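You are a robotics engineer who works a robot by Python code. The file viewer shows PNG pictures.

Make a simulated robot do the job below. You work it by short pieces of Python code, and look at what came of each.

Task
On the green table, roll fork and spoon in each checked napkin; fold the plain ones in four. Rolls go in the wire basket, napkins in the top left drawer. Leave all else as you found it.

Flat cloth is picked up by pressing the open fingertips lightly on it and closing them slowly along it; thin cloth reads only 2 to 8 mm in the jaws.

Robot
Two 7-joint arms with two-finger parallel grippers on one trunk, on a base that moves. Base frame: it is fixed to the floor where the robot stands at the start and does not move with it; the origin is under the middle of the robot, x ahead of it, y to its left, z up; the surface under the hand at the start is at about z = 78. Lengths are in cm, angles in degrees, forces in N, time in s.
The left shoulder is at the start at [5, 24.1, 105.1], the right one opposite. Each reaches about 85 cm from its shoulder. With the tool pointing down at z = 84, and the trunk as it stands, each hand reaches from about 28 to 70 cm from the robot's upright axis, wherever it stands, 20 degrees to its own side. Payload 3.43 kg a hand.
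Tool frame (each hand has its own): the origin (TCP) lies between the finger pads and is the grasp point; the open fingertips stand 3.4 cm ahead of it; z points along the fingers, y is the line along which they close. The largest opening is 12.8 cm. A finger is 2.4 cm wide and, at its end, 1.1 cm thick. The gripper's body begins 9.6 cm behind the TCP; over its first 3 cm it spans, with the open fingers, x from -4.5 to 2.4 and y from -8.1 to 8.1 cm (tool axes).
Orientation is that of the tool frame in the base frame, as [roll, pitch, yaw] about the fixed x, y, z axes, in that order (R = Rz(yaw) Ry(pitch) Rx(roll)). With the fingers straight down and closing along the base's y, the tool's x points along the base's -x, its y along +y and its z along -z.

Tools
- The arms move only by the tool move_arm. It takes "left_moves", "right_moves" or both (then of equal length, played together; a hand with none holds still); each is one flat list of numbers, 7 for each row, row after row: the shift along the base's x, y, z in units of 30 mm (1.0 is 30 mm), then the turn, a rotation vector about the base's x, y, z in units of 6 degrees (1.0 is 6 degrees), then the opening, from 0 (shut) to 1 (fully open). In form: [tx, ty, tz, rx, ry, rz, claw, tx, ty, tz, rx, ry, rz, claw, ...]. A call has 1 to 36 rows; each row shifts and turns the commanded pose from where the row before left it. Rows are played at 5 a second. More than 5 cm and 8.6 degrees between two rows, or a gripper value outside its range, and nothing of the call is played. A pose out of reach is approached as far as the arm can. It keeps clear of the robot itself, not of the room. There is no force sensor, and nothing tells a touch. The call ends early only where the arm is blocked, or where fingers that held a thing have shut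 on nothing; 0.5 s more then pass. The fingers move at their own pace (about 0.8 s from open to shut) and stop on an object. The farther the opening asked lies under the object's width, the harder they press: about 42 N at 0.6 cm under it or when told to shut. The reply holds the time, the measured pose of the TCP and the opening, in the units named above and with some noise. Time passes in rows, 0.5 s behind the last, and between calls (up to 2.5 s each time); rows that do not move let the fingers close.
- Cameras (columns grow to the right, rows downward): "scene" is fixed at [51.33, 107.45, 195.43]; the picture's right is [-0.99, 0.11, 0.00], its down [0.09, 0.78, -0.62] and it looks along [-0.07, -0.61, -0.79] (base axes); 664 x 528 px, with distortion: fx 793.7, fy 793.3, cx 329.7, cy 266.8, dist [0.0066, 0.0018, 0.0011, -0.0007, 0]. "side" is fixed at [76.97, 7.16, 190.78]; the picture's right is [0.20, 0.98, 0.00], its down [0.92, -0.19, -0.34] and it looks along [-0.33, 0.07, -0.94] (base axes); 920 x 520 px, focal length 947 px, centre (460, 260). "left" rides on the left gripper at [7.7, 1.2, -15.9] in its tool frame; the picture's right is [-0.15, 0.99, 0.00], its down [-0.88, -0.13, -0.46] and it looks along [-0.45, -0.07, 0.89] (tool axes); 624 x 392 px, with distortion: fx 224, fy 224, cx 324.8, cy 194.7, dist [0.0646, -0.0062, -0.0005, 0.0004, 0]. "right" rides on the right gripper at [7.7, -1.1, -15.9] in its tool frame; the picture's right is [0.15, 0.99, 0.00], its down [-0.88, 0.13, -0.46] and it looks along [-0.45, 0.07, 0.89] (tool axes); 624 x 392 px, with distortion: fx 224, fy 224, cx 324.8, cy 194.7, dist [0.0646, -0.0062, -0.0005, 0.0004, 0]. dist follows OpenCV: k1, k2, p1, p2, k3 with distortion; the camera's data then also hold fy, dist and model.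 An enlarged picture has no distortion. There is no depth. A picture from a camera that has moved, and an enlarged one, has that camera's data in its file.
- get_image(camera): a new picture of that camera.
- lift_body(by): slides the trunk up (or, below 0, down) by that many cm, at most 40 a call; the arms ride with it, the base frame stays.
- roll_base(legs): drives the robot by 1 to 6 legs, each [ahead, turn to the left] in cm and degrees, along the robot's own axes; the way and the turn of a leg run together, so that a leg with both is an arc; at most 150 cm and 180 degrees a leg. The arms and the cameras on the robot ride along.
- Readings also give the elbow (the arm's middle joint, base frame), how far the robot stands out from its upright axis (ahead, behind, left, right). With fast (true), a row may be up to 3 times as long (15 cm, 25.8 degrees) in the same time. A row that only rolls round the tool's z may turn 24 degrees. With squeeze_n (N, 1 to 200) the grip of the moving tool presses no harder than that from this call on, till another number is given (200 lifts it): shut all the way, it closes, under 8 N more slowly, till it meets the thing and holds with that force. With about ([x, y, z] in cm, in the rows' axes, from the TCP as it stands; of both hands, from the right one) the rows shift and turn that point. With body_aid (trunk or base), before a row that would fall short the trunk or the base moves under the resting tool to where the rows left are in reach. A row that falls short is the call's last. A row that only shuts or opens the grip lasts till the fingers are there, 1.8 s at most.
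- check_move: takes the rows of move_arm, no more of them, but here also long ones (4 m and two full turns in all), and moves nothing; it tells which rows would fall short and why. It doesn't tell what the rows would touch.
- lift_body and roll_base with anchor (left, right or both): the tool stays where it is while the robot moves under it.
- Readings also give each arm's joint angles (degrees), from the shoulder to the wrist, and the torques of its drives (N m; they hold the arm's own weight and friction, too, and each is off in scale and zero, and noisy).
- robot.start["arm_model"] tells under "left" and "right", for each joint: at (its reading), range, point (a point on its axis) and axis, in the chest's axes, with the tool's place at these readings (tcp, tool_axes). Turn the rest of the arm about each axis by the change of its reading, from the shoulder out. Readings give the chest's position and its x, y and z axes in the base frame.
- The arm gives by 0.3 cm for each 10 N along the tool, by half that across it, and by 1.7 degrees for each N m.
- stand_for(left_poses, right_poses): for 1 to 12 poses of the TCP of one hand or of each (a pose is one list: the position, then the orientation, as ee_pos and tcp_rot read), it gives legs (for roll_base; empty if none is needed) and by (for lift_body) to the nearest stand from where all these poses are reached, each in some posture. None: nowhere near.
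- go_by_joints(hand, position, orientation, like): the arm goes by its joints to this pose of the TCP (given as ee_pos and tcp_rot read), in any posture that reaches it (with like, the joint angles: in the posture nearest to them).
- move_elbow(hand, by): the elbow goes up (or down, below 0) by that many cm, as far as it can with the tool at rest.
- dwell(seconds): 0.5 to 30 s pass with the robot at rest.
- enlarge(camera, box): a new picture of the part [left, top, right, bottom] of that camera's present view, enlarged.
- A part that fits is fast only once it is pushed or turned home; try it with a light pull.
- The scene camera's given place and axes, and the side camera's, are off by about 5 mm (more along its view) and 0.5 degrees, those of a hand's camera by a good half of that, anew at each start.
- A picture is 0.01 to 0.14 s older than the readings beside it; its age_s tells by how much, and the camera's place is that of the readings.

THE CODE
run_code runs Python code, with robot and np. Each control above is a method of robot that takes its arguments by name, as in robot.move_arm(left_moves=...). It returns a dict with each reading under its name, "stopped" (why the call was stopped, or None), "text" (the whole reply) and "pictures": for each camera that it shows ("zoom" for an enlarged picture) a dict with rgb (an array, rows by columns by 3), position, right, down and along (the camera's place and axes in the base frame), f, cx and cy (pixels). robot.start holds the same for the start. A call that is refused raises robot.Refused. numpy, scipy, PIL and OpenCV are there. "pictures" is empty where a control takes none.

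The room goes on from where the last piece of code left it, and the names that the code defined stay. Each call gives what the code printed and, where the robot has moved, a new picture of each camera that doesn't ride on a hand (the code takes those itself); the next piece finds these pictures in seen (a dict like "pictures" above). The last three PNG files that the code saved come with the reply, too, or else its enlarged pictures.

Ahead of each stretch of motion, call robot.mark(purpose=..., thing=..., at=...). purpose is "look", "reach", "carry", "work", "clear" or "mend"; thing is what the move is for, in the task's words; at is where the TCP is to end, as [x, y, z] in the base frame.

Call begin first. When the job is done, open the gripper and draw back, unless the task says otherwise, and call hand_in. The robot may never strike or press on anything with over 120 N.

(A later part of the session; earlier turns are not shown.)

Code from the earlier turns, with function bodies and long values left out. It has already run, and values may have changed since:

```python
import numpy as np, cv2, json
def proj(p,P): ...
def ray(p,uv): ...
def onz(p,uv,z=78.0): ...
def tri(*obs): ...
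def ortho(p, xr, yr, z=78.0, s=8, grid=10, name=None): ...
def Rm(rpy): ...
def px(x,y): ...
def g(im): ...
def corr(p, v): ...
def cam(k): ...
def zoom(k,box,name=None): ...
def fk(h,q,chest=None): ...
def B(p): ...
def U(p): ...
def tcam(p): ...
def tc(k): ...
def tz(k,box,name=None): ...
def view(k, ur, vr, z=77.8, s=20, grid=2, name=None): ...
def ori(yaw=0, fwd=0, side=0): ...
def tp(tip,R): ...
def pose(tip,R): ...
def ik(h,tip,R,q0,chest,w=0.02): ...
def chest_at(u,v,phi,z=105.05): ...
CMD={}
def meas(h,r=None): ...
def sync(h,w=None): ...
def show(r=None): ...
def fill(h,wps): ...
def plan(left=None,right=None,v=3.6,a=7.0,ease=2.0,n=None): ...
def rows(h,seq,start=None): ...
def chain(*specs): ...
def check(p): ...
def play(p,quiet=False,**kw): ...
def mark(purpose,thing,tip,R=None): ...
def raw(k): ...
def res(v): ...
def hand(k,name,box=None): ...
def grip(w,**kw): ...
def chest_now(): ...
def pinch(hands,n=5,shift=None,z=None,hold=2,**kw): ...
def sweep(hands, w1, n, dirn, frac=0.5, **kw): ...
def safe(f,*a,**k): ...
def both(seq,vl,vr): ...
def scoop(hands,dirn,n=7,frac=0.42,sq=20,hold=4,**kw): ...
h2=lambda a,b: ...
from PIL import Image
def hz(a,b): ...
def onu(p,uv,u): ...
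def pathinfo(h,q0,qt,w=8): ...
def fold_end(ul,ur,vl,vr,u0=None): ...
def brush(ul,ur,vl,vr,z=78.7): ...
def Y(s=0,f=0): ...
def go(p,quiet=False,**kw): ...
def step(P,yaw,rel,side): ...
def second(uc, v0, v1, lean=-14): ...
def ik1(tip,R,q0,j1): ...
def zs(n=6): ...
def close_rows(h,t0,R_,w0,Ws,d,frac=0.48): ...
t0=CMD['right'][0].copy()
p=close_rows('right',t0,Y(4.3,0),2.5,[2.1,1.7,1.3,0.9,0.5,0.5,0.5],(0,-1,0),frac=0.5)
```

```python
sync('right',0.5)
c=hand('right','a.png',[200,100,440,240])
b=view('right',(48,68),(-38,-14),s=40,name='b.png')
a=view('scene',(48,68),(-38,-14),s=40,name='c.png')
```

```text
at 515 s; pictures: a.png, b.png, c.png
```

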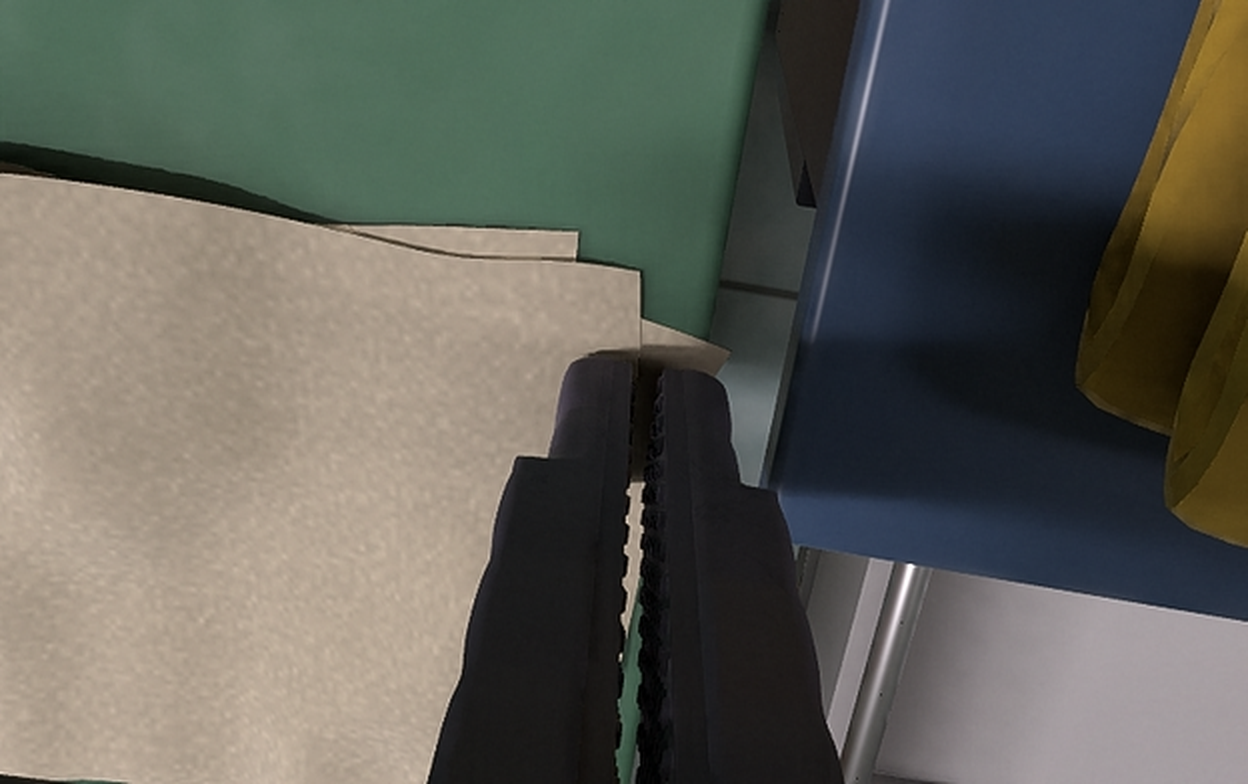

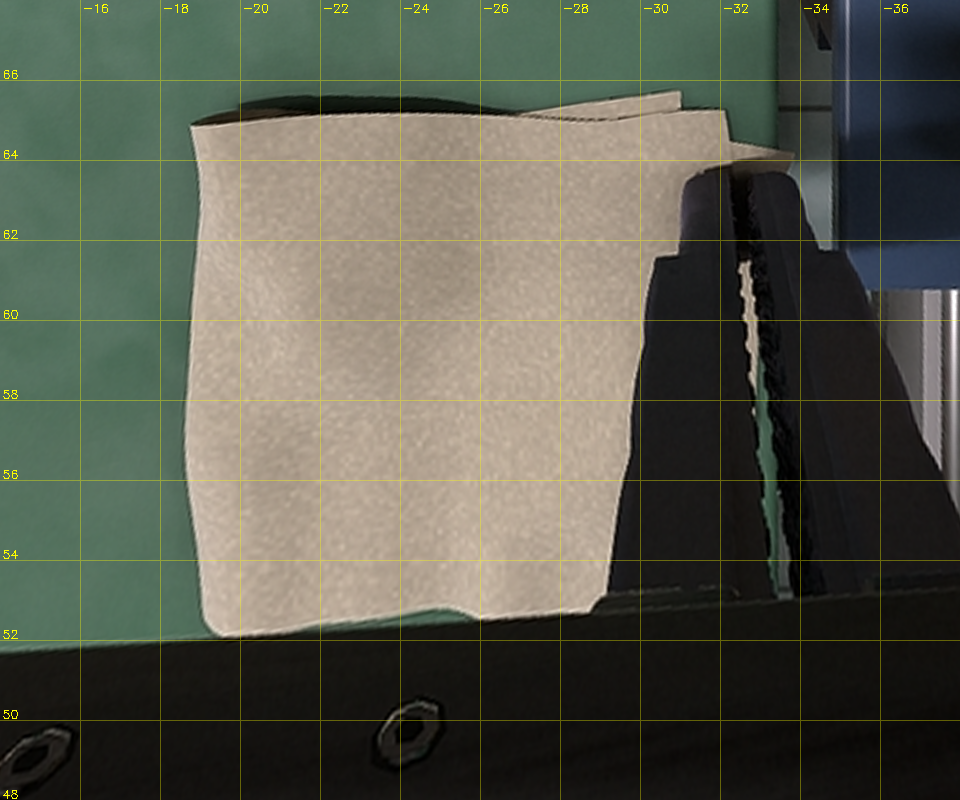

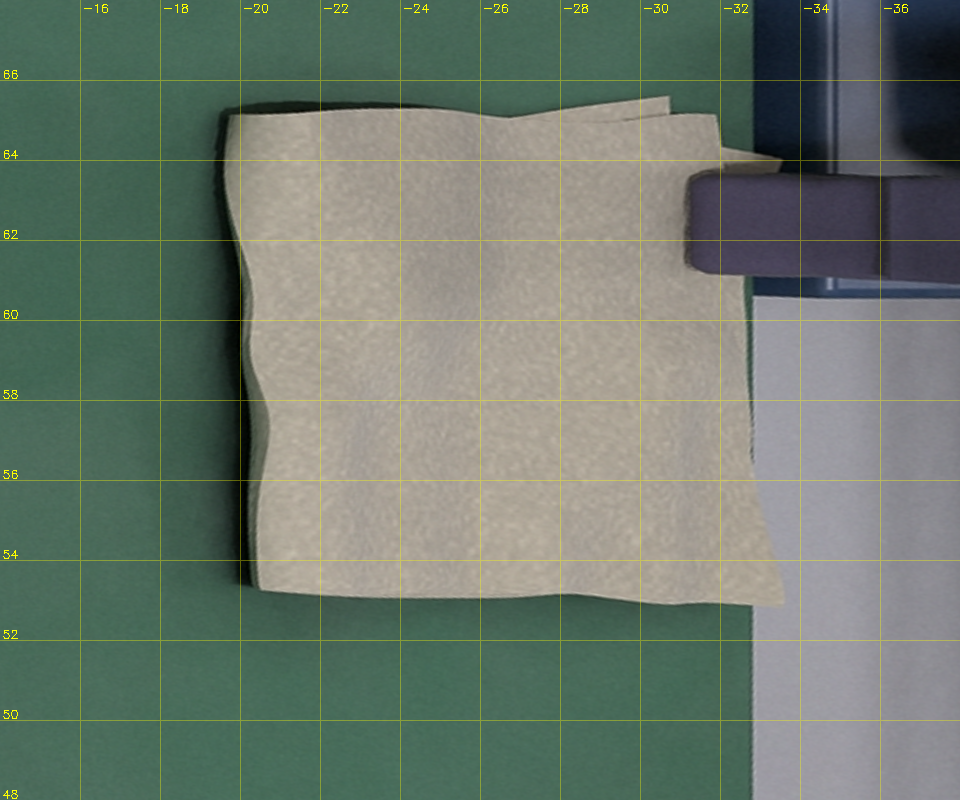

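```python
Rs=Y(-2.3,0); t0=np.array([58.7,-21.5,77.9])
mark('reach','beige napkin',t0,Rs)
p=chain(dict(right=[((62.3,-32,80),Y(3,0),1.5),((60.5,-26,82),Y(0,0),4.0),((58.7,-21.7,80.8),Rs,5.0),((58.7,-21.5,78.9),Rs,5.0)],v=2.4),
        dict(right=[(t0,Rs,5.0)],n=3))
go(p)
c=hand('right','c.png',[240,70,440,220])
play(close_rows('right',t0,Rs,5.0,[4.5,4.0,3.5,3.0,2.6,2.6],(0,-1,0)),squeeze_n=40)
c=hand('right','a.png',[240,70,440,220])
Image.fromarray(tz('scene',[170,120,290,220])['rgb']).resize((1100,916),Image.LANCZOS).save('b.png')
```

```text
check: 12 rows; every row is in reach
t 517.8 stopped None base [12.87, 0.01, 14.8] chest [13.04, 0.03, 105.03]
  left tip [47.93 30.07 86.02] err [-0.07  0.07  0.02] [-0.1 -0.1 -0.1] w 7.99 q [130.5, 59.8, -122.3, 118.7, 108.7, -84.3, 15.4] tq [8.8, -4.02, 5.87, -1.78, -0.15, 0.04, 0.0]
  right tip [ 58.72 -21.5   78.15] err [ 0.02 -0.    0.25] [ 0.1 -0.1 -0.1] w 4.97 q [96.6, 53.2, -98.0, 110.1, -88.3, 88.0, 63.3] tq [8.79, -0.61, 4.95, 0.25, -0.12, -0.46, -0.07]
t 519.2 stopped None base [12.88, 0.02, 14.8] chest [13.06, 0.06, 105.01]
  left tip [47.94 30.1  85.98] err [-0.06  0.1  -0.02] [-0.1 -0.1 -0.1] w 7.99 q [130.5, 59.8, -122.3, 118.7, 108.7, -84.3, 15.4] tq [9.27, -4.44, 6.23, -2.04, -0.04, -0.07, 0.0]
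  right tip [ 58.74 -22.36  78.19] err [0.04 0.29 0.29] [ 0.3 -0.1  0.3] w 2.48 q [96.6, 54.8, -97.9, 110.3, -88.3, 88.1, 61.6] tq [8.64, 1.23, 4.07, -0.18, -0.44, 0.82, 0.0]
at 519 s; pictures: scene, side, c.png, a.png, b.png
```

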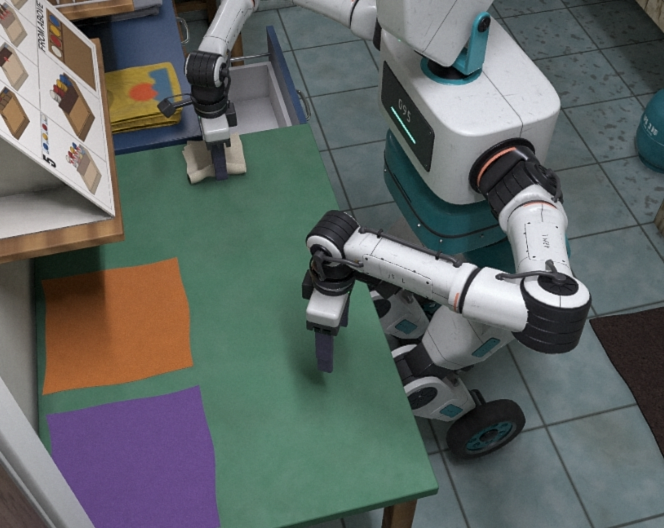

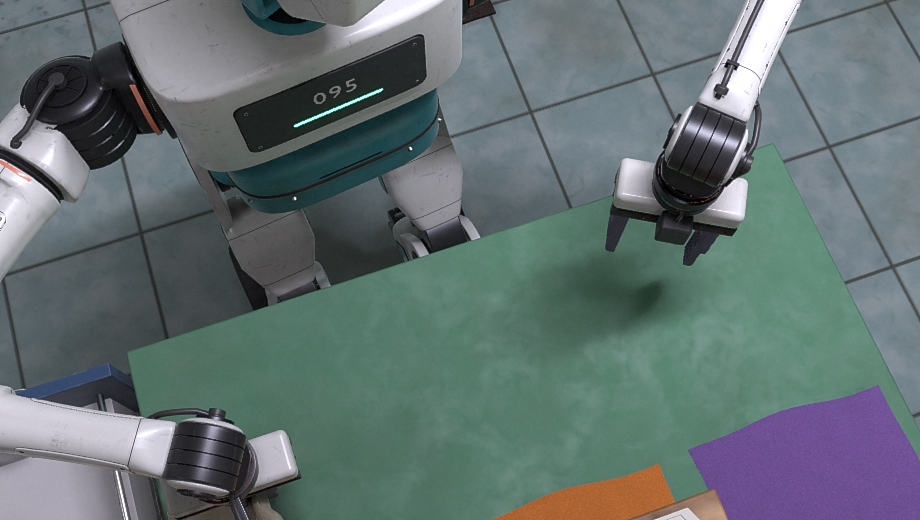

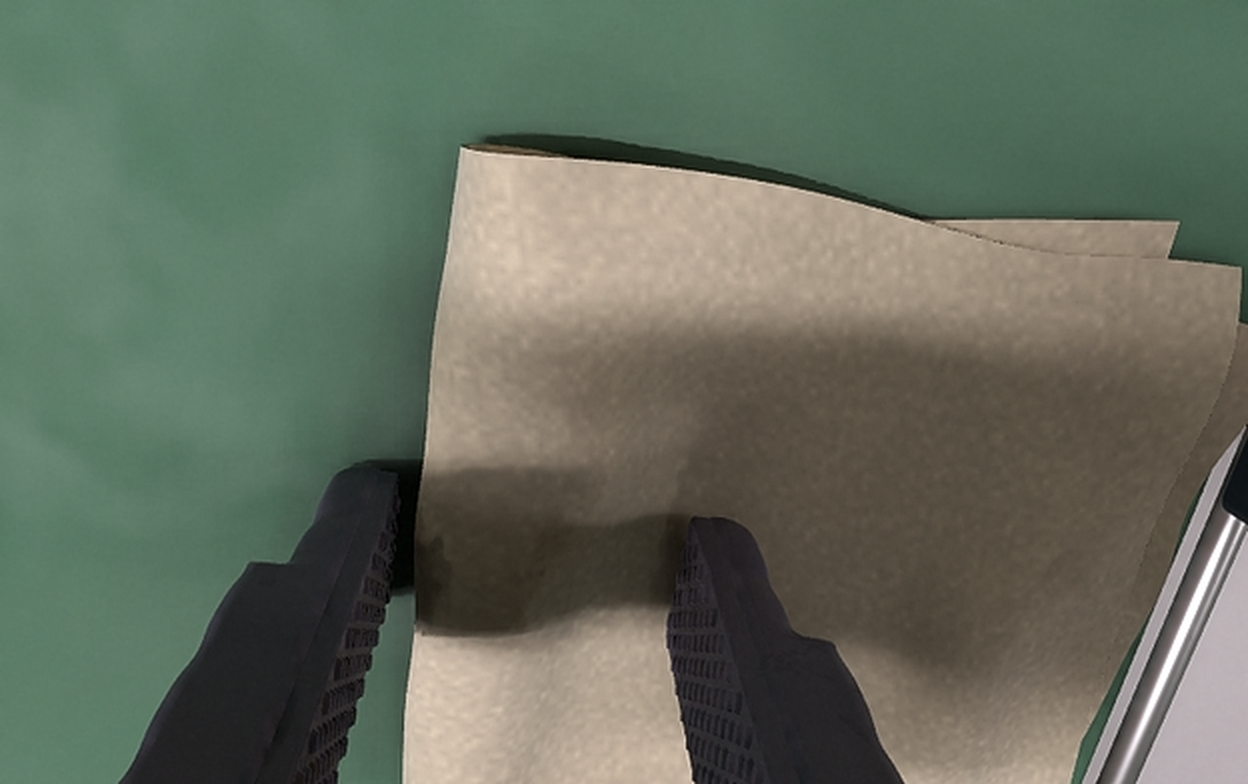

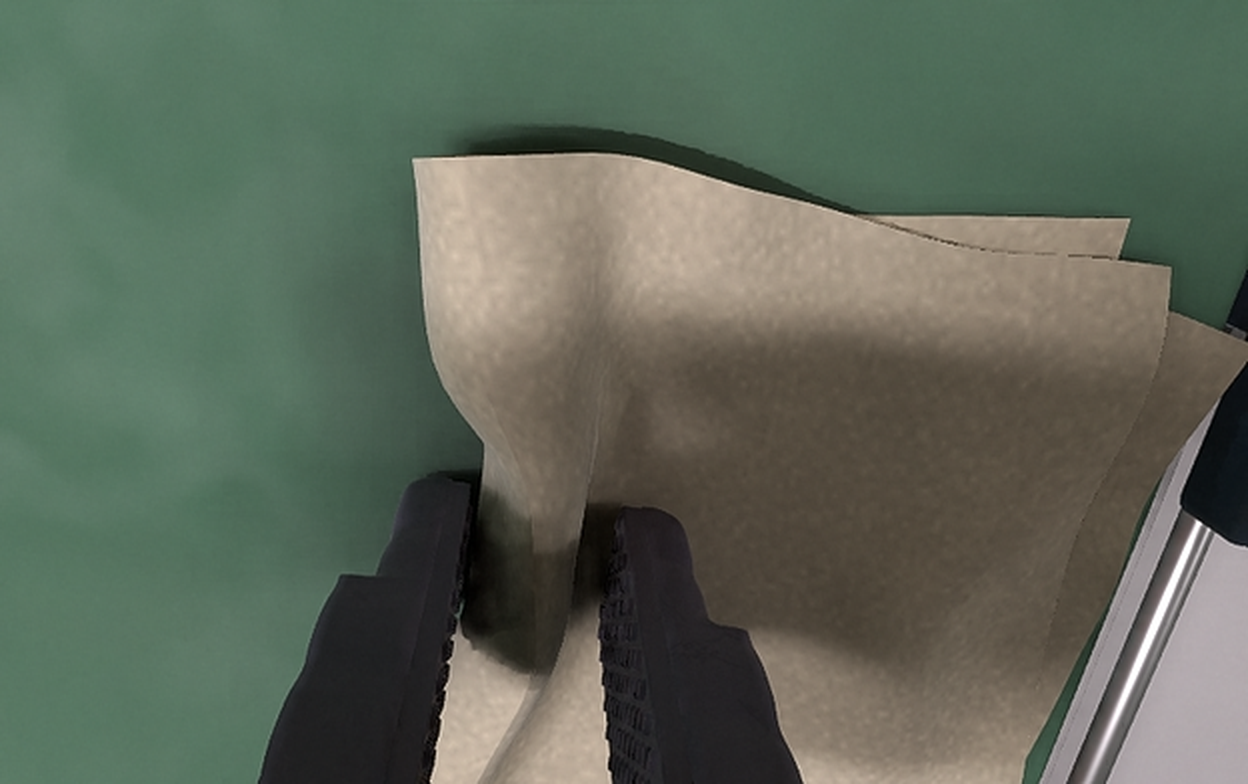

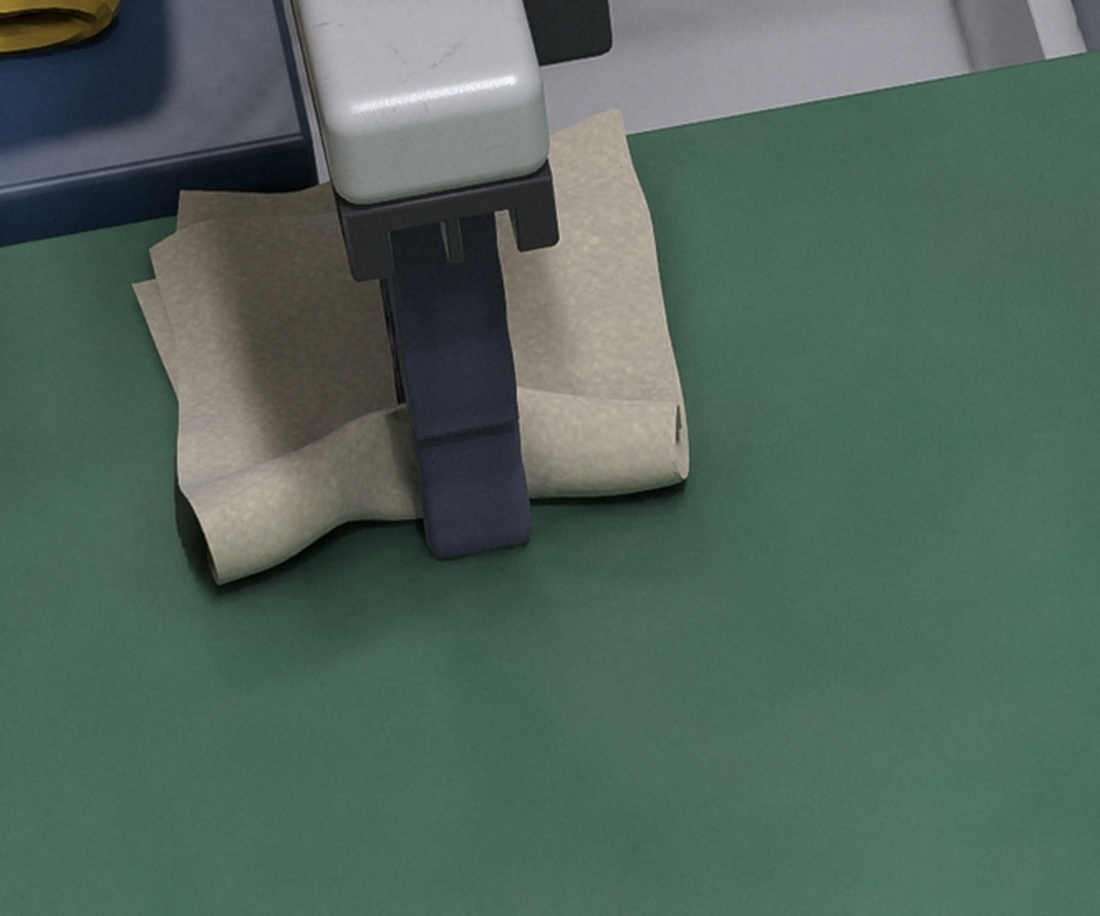

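```python
p=close_rows('right',t0,Rs,5.0,[2.1,1.7,1.3,0,0,0,0],(0,-1,0))
for i,s in enumerate(p['right']):
    if i>=4: s[0]=s[0]+np.array([0,0.15,0.2])
play(p,squeeze_n=60)
c=hand('right','a.png',[240,70,440,220])
Image.fromarray(tz('scene',[170,120,290,220])['rgb']).resize((1100,916),Image.LANCZOS).save('b.png')
```

```text
t 520.7 stopped None base [12.88, 0.01, 14.8] chest [13.07, 0.04, 105.01]
  left tip [47.94 30.08 85.99] err [-0.06  0.08 -0.01] [-0.1 -0.1 -0.1] w 7.99 q [130.5, 59.8, -122.3, 118.7, 108.7, -84.3, 15.4] tq [9.28, -4.5, 5.94, -1.83, -0.05, -0.07, 0.03]
  right tip [ 58.69 -23.61  78.25] err [-0.01  0.14  0.15] [ 0.3 -0.3  0.1] w 0.54 q [96.6, 57.0, -97.8, 110.9, -88.7, 88.2, 60.3] tq [9.52, -0.03, 5.09, -0.04, -0.37, 0.19, 0.02]
at 521 s; pictures: scene, side, a.png, b.png
```

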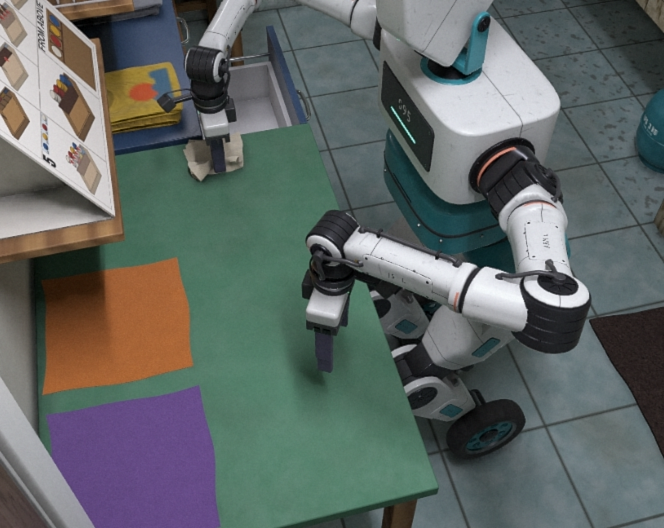

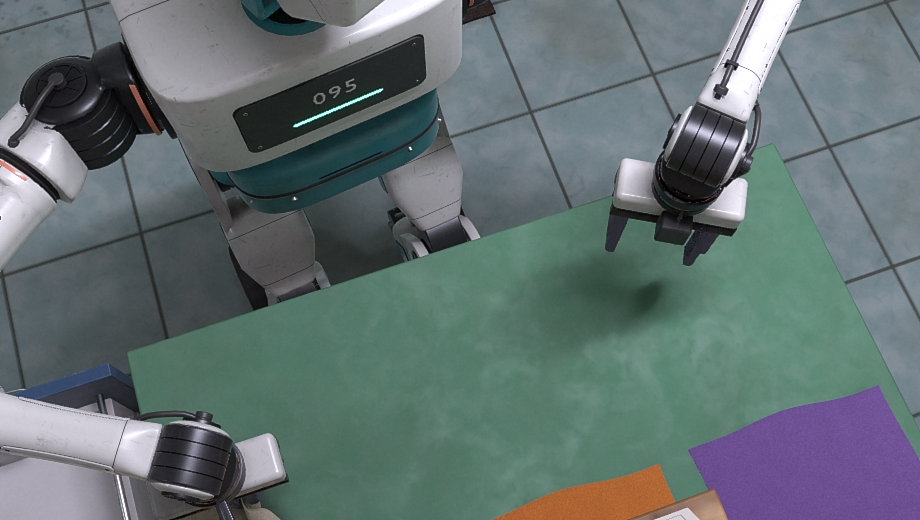

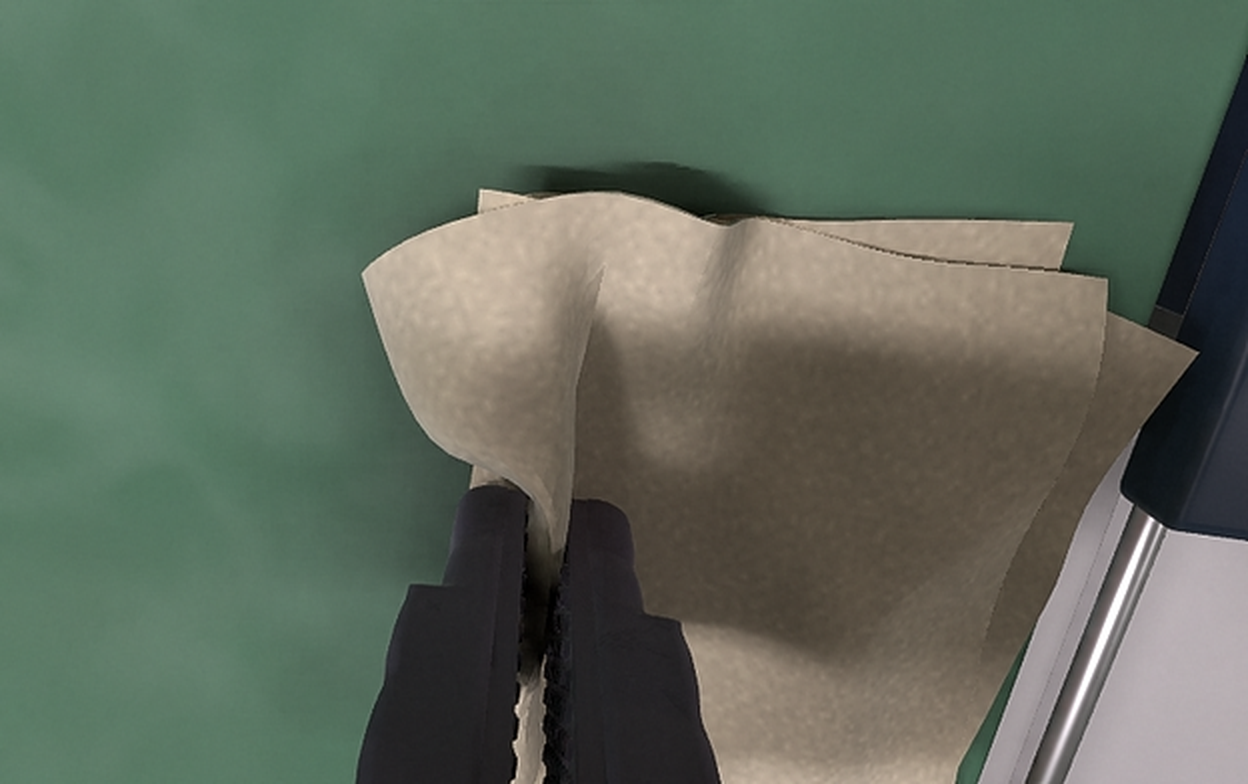

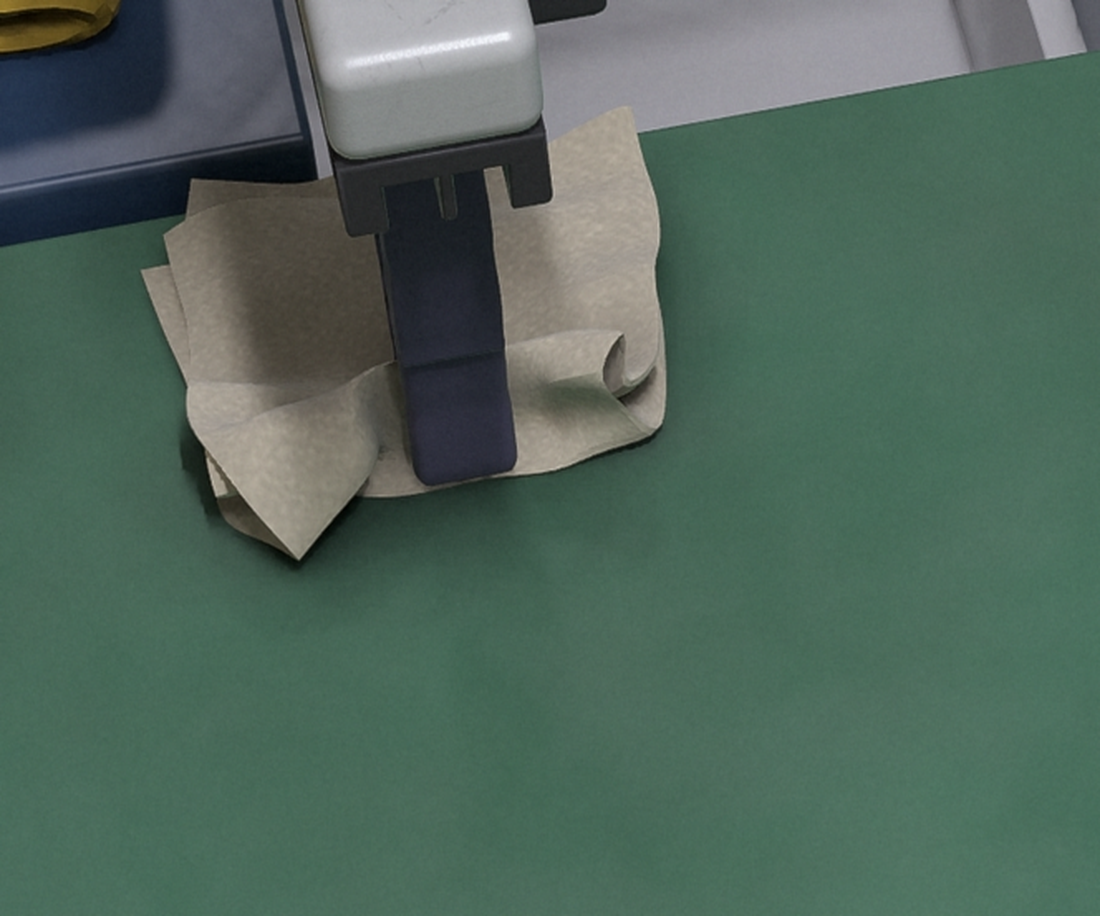

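```python
mark('carry','beige napkin',(57,-29.5,91),Y(0,0))
go(chain(dict(right=[((58.7,-24.0,80.6),Y(0,0),0),((58.6,-25.8,84.2),Y(0,0),0),((58.2,-28.2,87.5),Y(0,0),0),((57,-29.5,91),Y(0,0),0)],v=1.3)),squeeze_n=40)
c=hand('right','a.png',[240,70,440,220])
Image.fromarray(tz('scene',[170,80,290,180])['rgb']).resize((1100,916),Image.LANCZOS).save('b.png')
Image.fromarray(tz('side',[110,400,290,520])['rgb']).save('c.png')
```

```text
check: 14 rows; every row is in reach
t 523.8 stopped None base [12.88, 0.01, 14.8] chest [13.1, 0.02, 105.02]
  left tip [47.97 30.06 85.99] err [-0.03  0.06 -0.01] [-0.1 -0.1 -0.1] w 7.99 q [130.5, 59.8, -122.3, 118.7, 108.7, -84.3, 15.4] tq [9.31, -4.57, 6.04, -1.62, -0.04, -0.02, -0.02]
  right tip [ 57.05 -29.52  91.  ] err [ 0.05 -0.02  0.  ] [ 0.  -0.2 -0. ] w 0.25 q [110.6, 66.0, -90.6, 109.0, -76.1, 104.3, 51.4] tq [10.0, -3.34, 6.42, -1.13, 0.03, 0.06, -0.05]
at 524 s; pictures: scene, side, a.png, b.png, c.png
```

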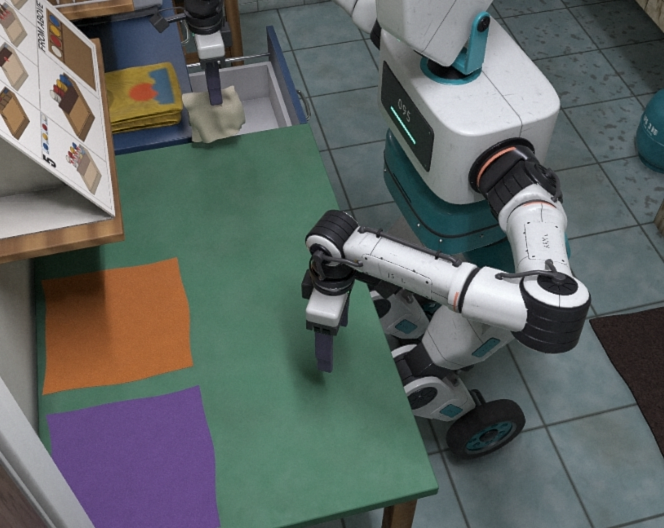

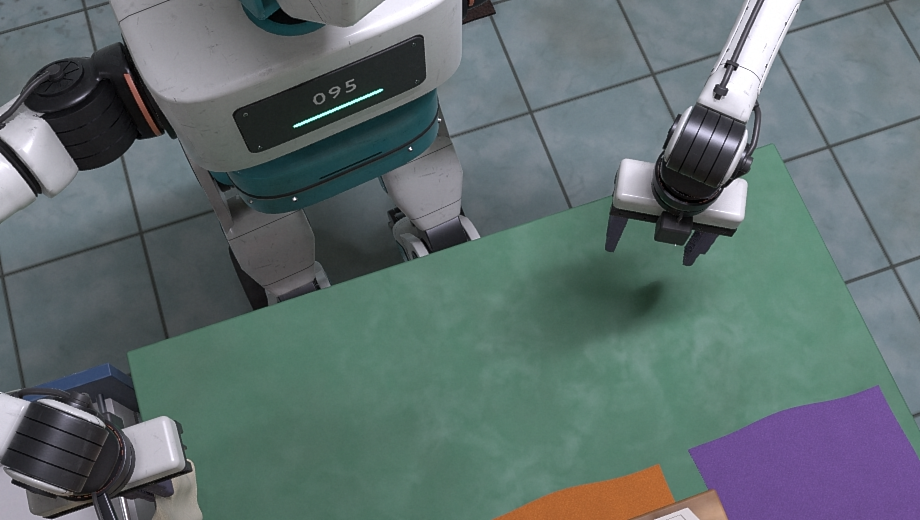

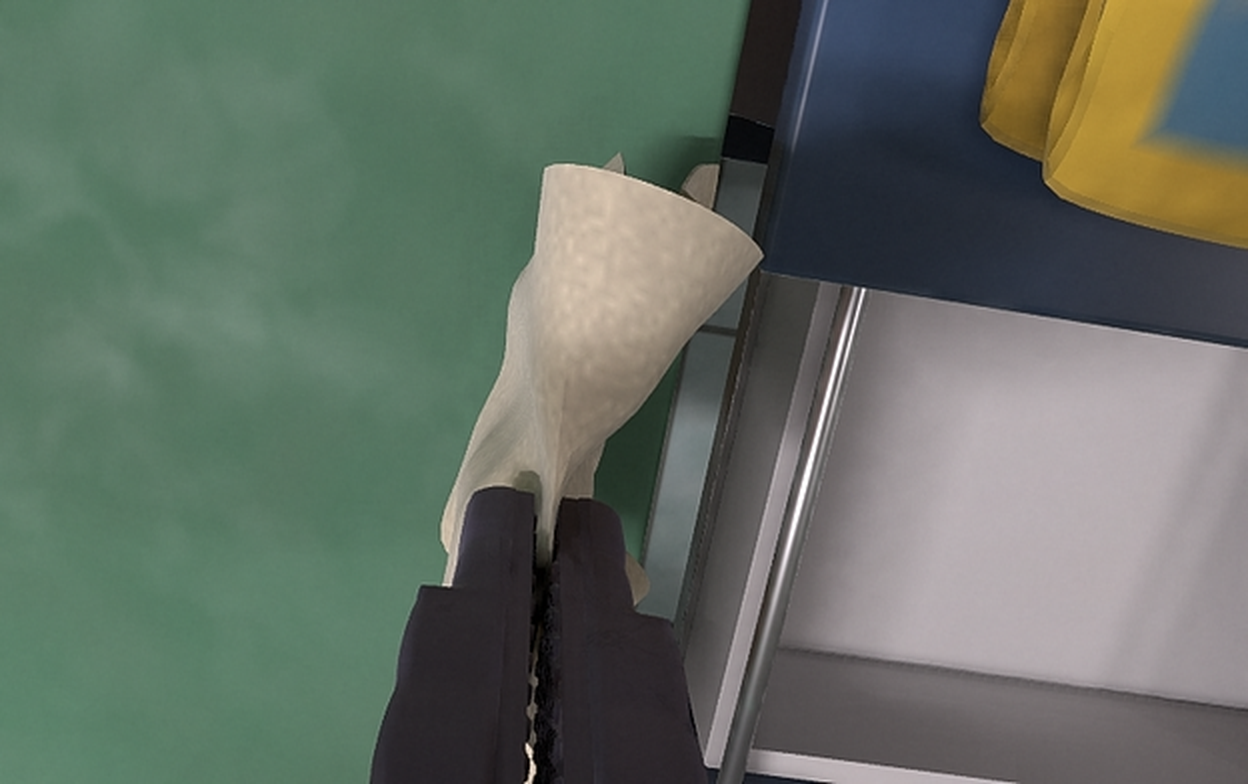

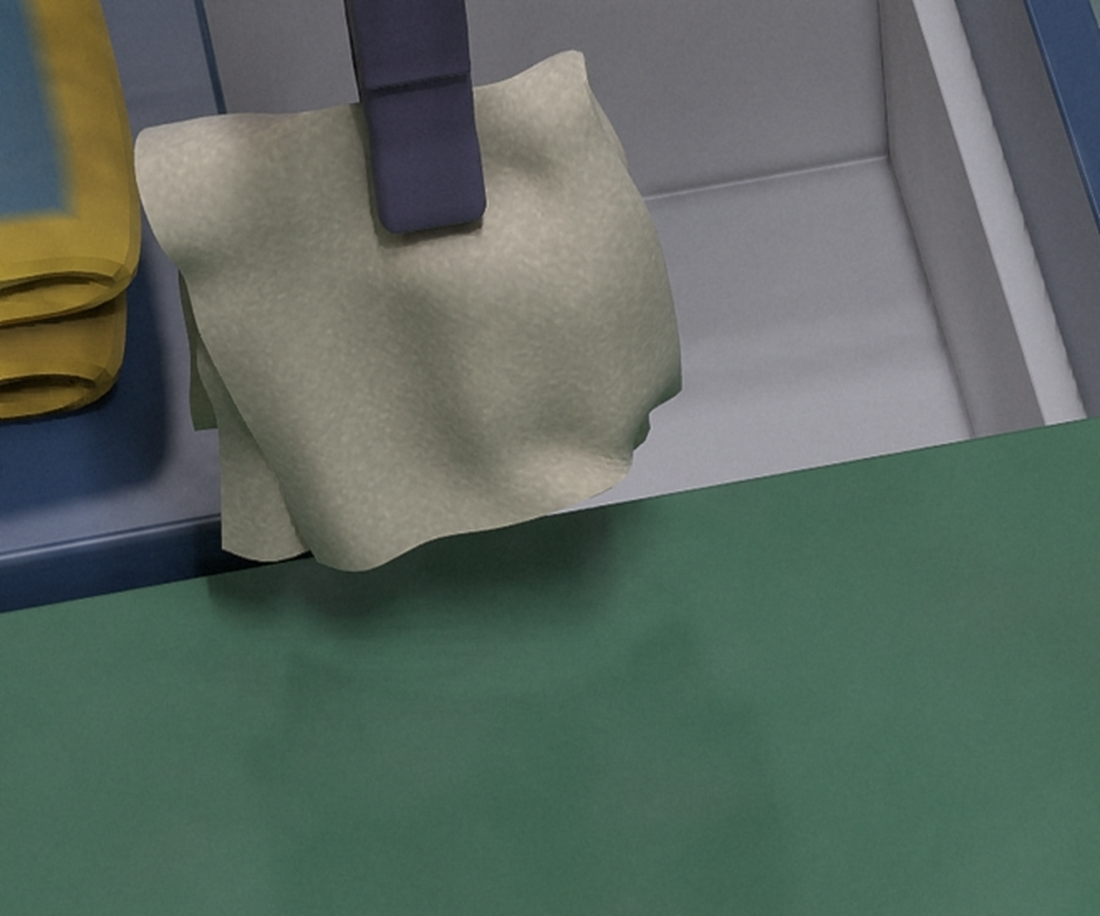

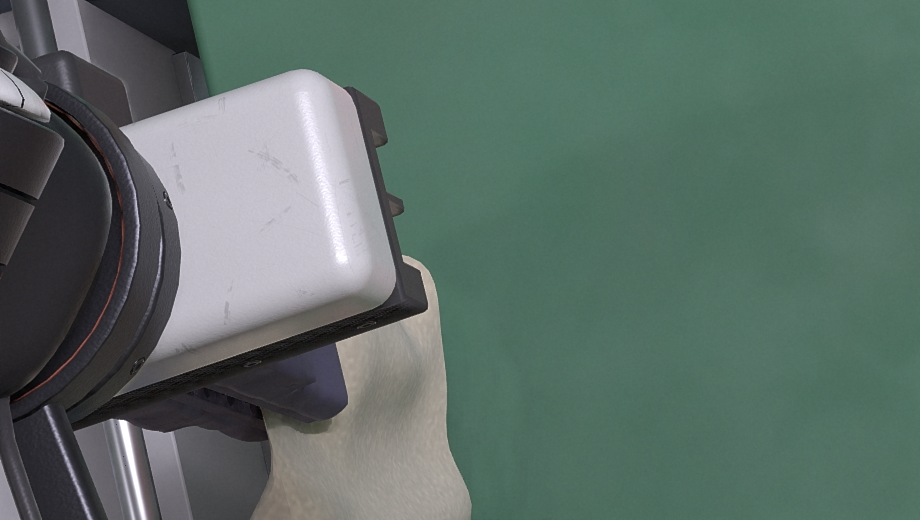

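```python
p=hand('left','a.png')
pl=tc('left'); print(proj(pl,np.array([[57,-29.5,91],[57,-29.5,80]])))
ps=tz('scene',[175,85,255,155]); im=ps['rgb'].copy()
# vertical plane v=-29.5 rectified
us=np.arange(68,46,-1/40); zs_=np.arange(96,76,-1/40); UU,ZZ=np.meshgrid(us,zs_)
ps=tz('scene',[165,70,270,165])
uv=proj(ps,np.stack([UU,np.full_like(UU,-29.5),ZZ],-1)).astype(np.float32)
im=cv2.remap(ps['rgb'],uv[...,0],uv[...,1],cv2.INTER_CUBIC).copy()
for z in range(78,96,2): r_=int((96-z)*40); cv2.line(im,(0,r_),(20,r_),(255,255,0),1); cv2.putText(im,str(z),(22,r_+4),0,0.5,(255,255,0),1)
for u in range(48,68,2): c_=int((68-u)*40); cv2.putText(im,str(u),(c_,14),0,0.5,(255,255,0),1)
Image.fromarray(im).save('b.png')
c=hand('right','c.png',[290,90,390,200]); print(c['rgb'].shape); Image.fromarray(c['rgb']).resize((c['rgb'].shape[1]*2,c['rgb'].shape[0]*2),Image.LANCZOS).save('c.png')
```

```text
[[ 49.81823817 462.28995096]
 [116.41598402 372.2470354 ]]
(388, 624, 3)
at 524 s; pictures: a.png, b.png, c.png
```

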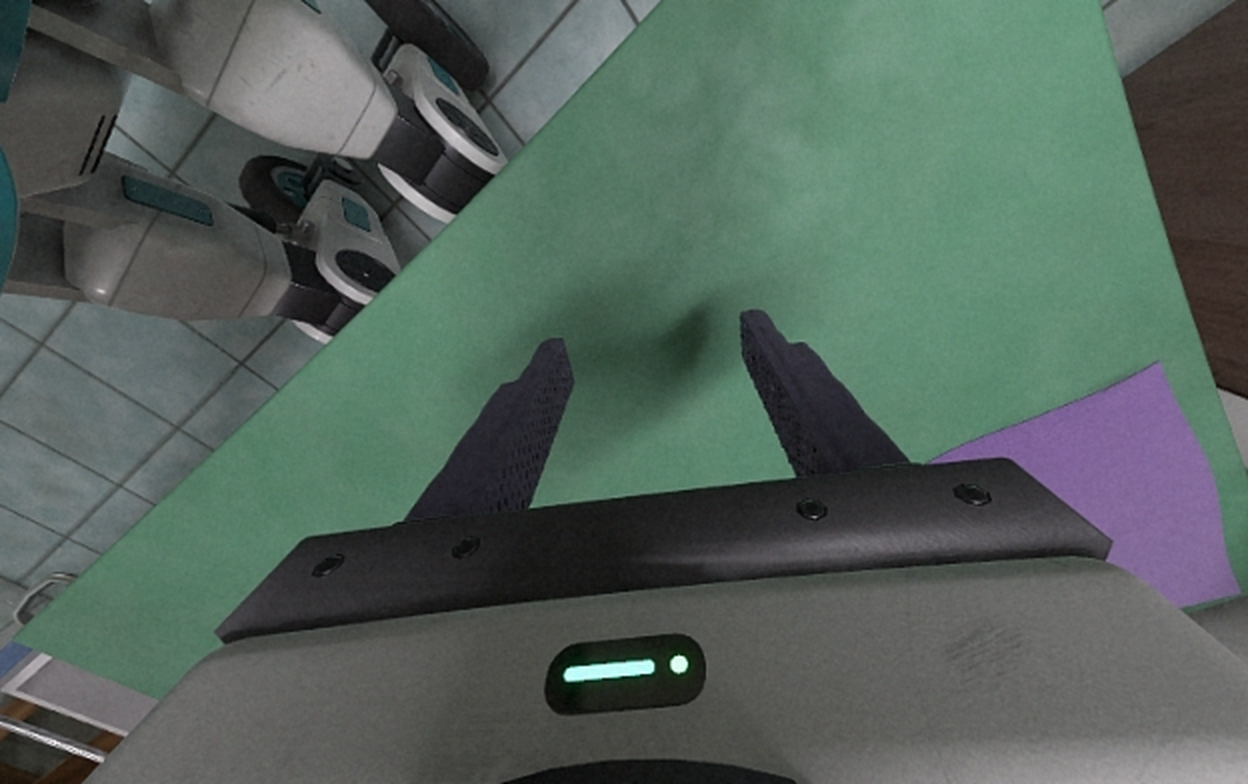

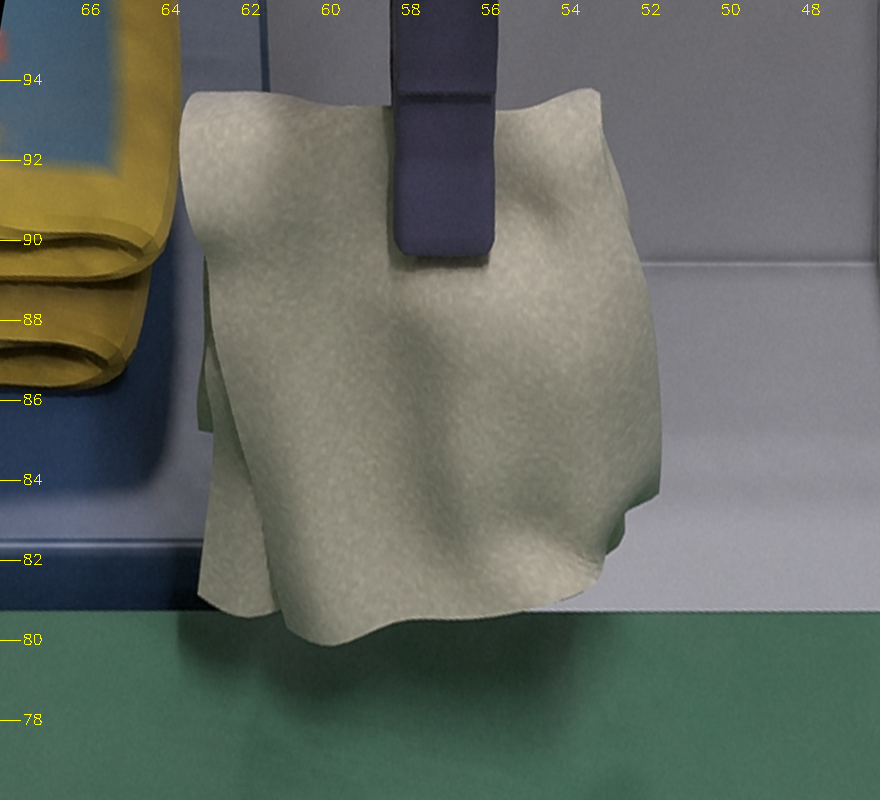

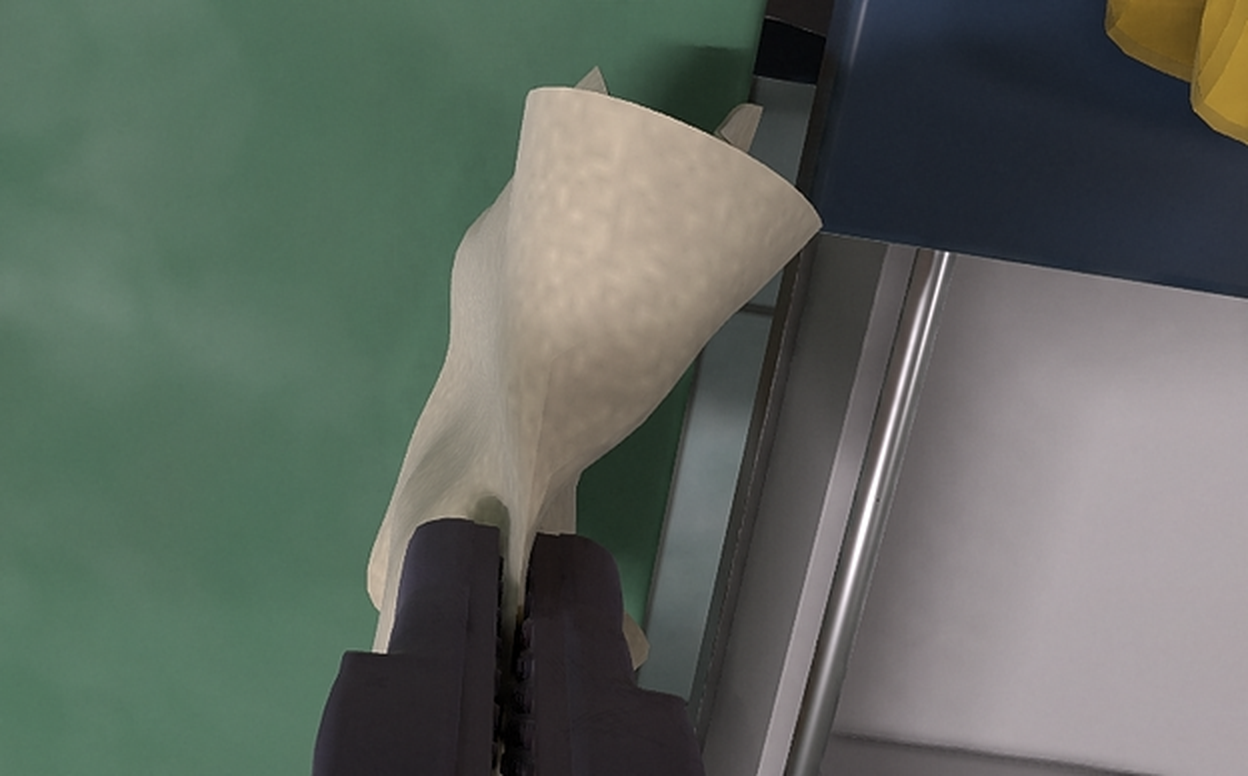

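```python
mark('carry','beige napkin',(48.6,-57.3,56.9),Y(0,0))
p=chain(dict(right=[((52.5,-35,90.5),Y(0,0),0),((50,-50,88.5),Y(-2,0),0),((48.7,-63,82.5),Y(-5,0),0),((48.6,-67.2,75.5),Y(-6,0),0),((48.6,-67.8,68.8),Y(-6,0),0)],v=2.3))
go(p)
c=hand('right','a.png',[200,40,480,230])
Image.fromarray(tz('scene',[180,20,300,130])['rgb']).resize((1100,1000),Image.LANCZOS).save('b.png')
Image.fromarray(tz('side',[0,360,180,520])['rgb']).save('c.png')
```

```text
check: 25 rows; every row is in reach
t 530.0 stopped None base [12.88, 0.01, 14.8] chest [13.1, 0.02, 104.99]
  left tip [47.97 30.06 85.99] err [-0.03  0.06 -0.01] [-0.1 -0.1 -0.1] w 7.99 q [130.5, 59.8, -122.3, 118.6, 108.7, -84.4, 15.4] tq [9.1, -4.79, 6.0, -2.07, -0.04, -0.02, -0.01]
  right tip [ 48.63 -67.8   68.76] err [ 0.03 -0.   -0.04] [ 0.1  0.1 -0. ] w 0.25 q [97.3, 99.7, -113.2, 79.2, -94.3, 72.8, -12.1] tq [2.99, -2.23, 6.42, 0.1, -0.13, -0.12, -0.01]
at 530 s; pictures: scene, side, a.png, b.png, c.png
```

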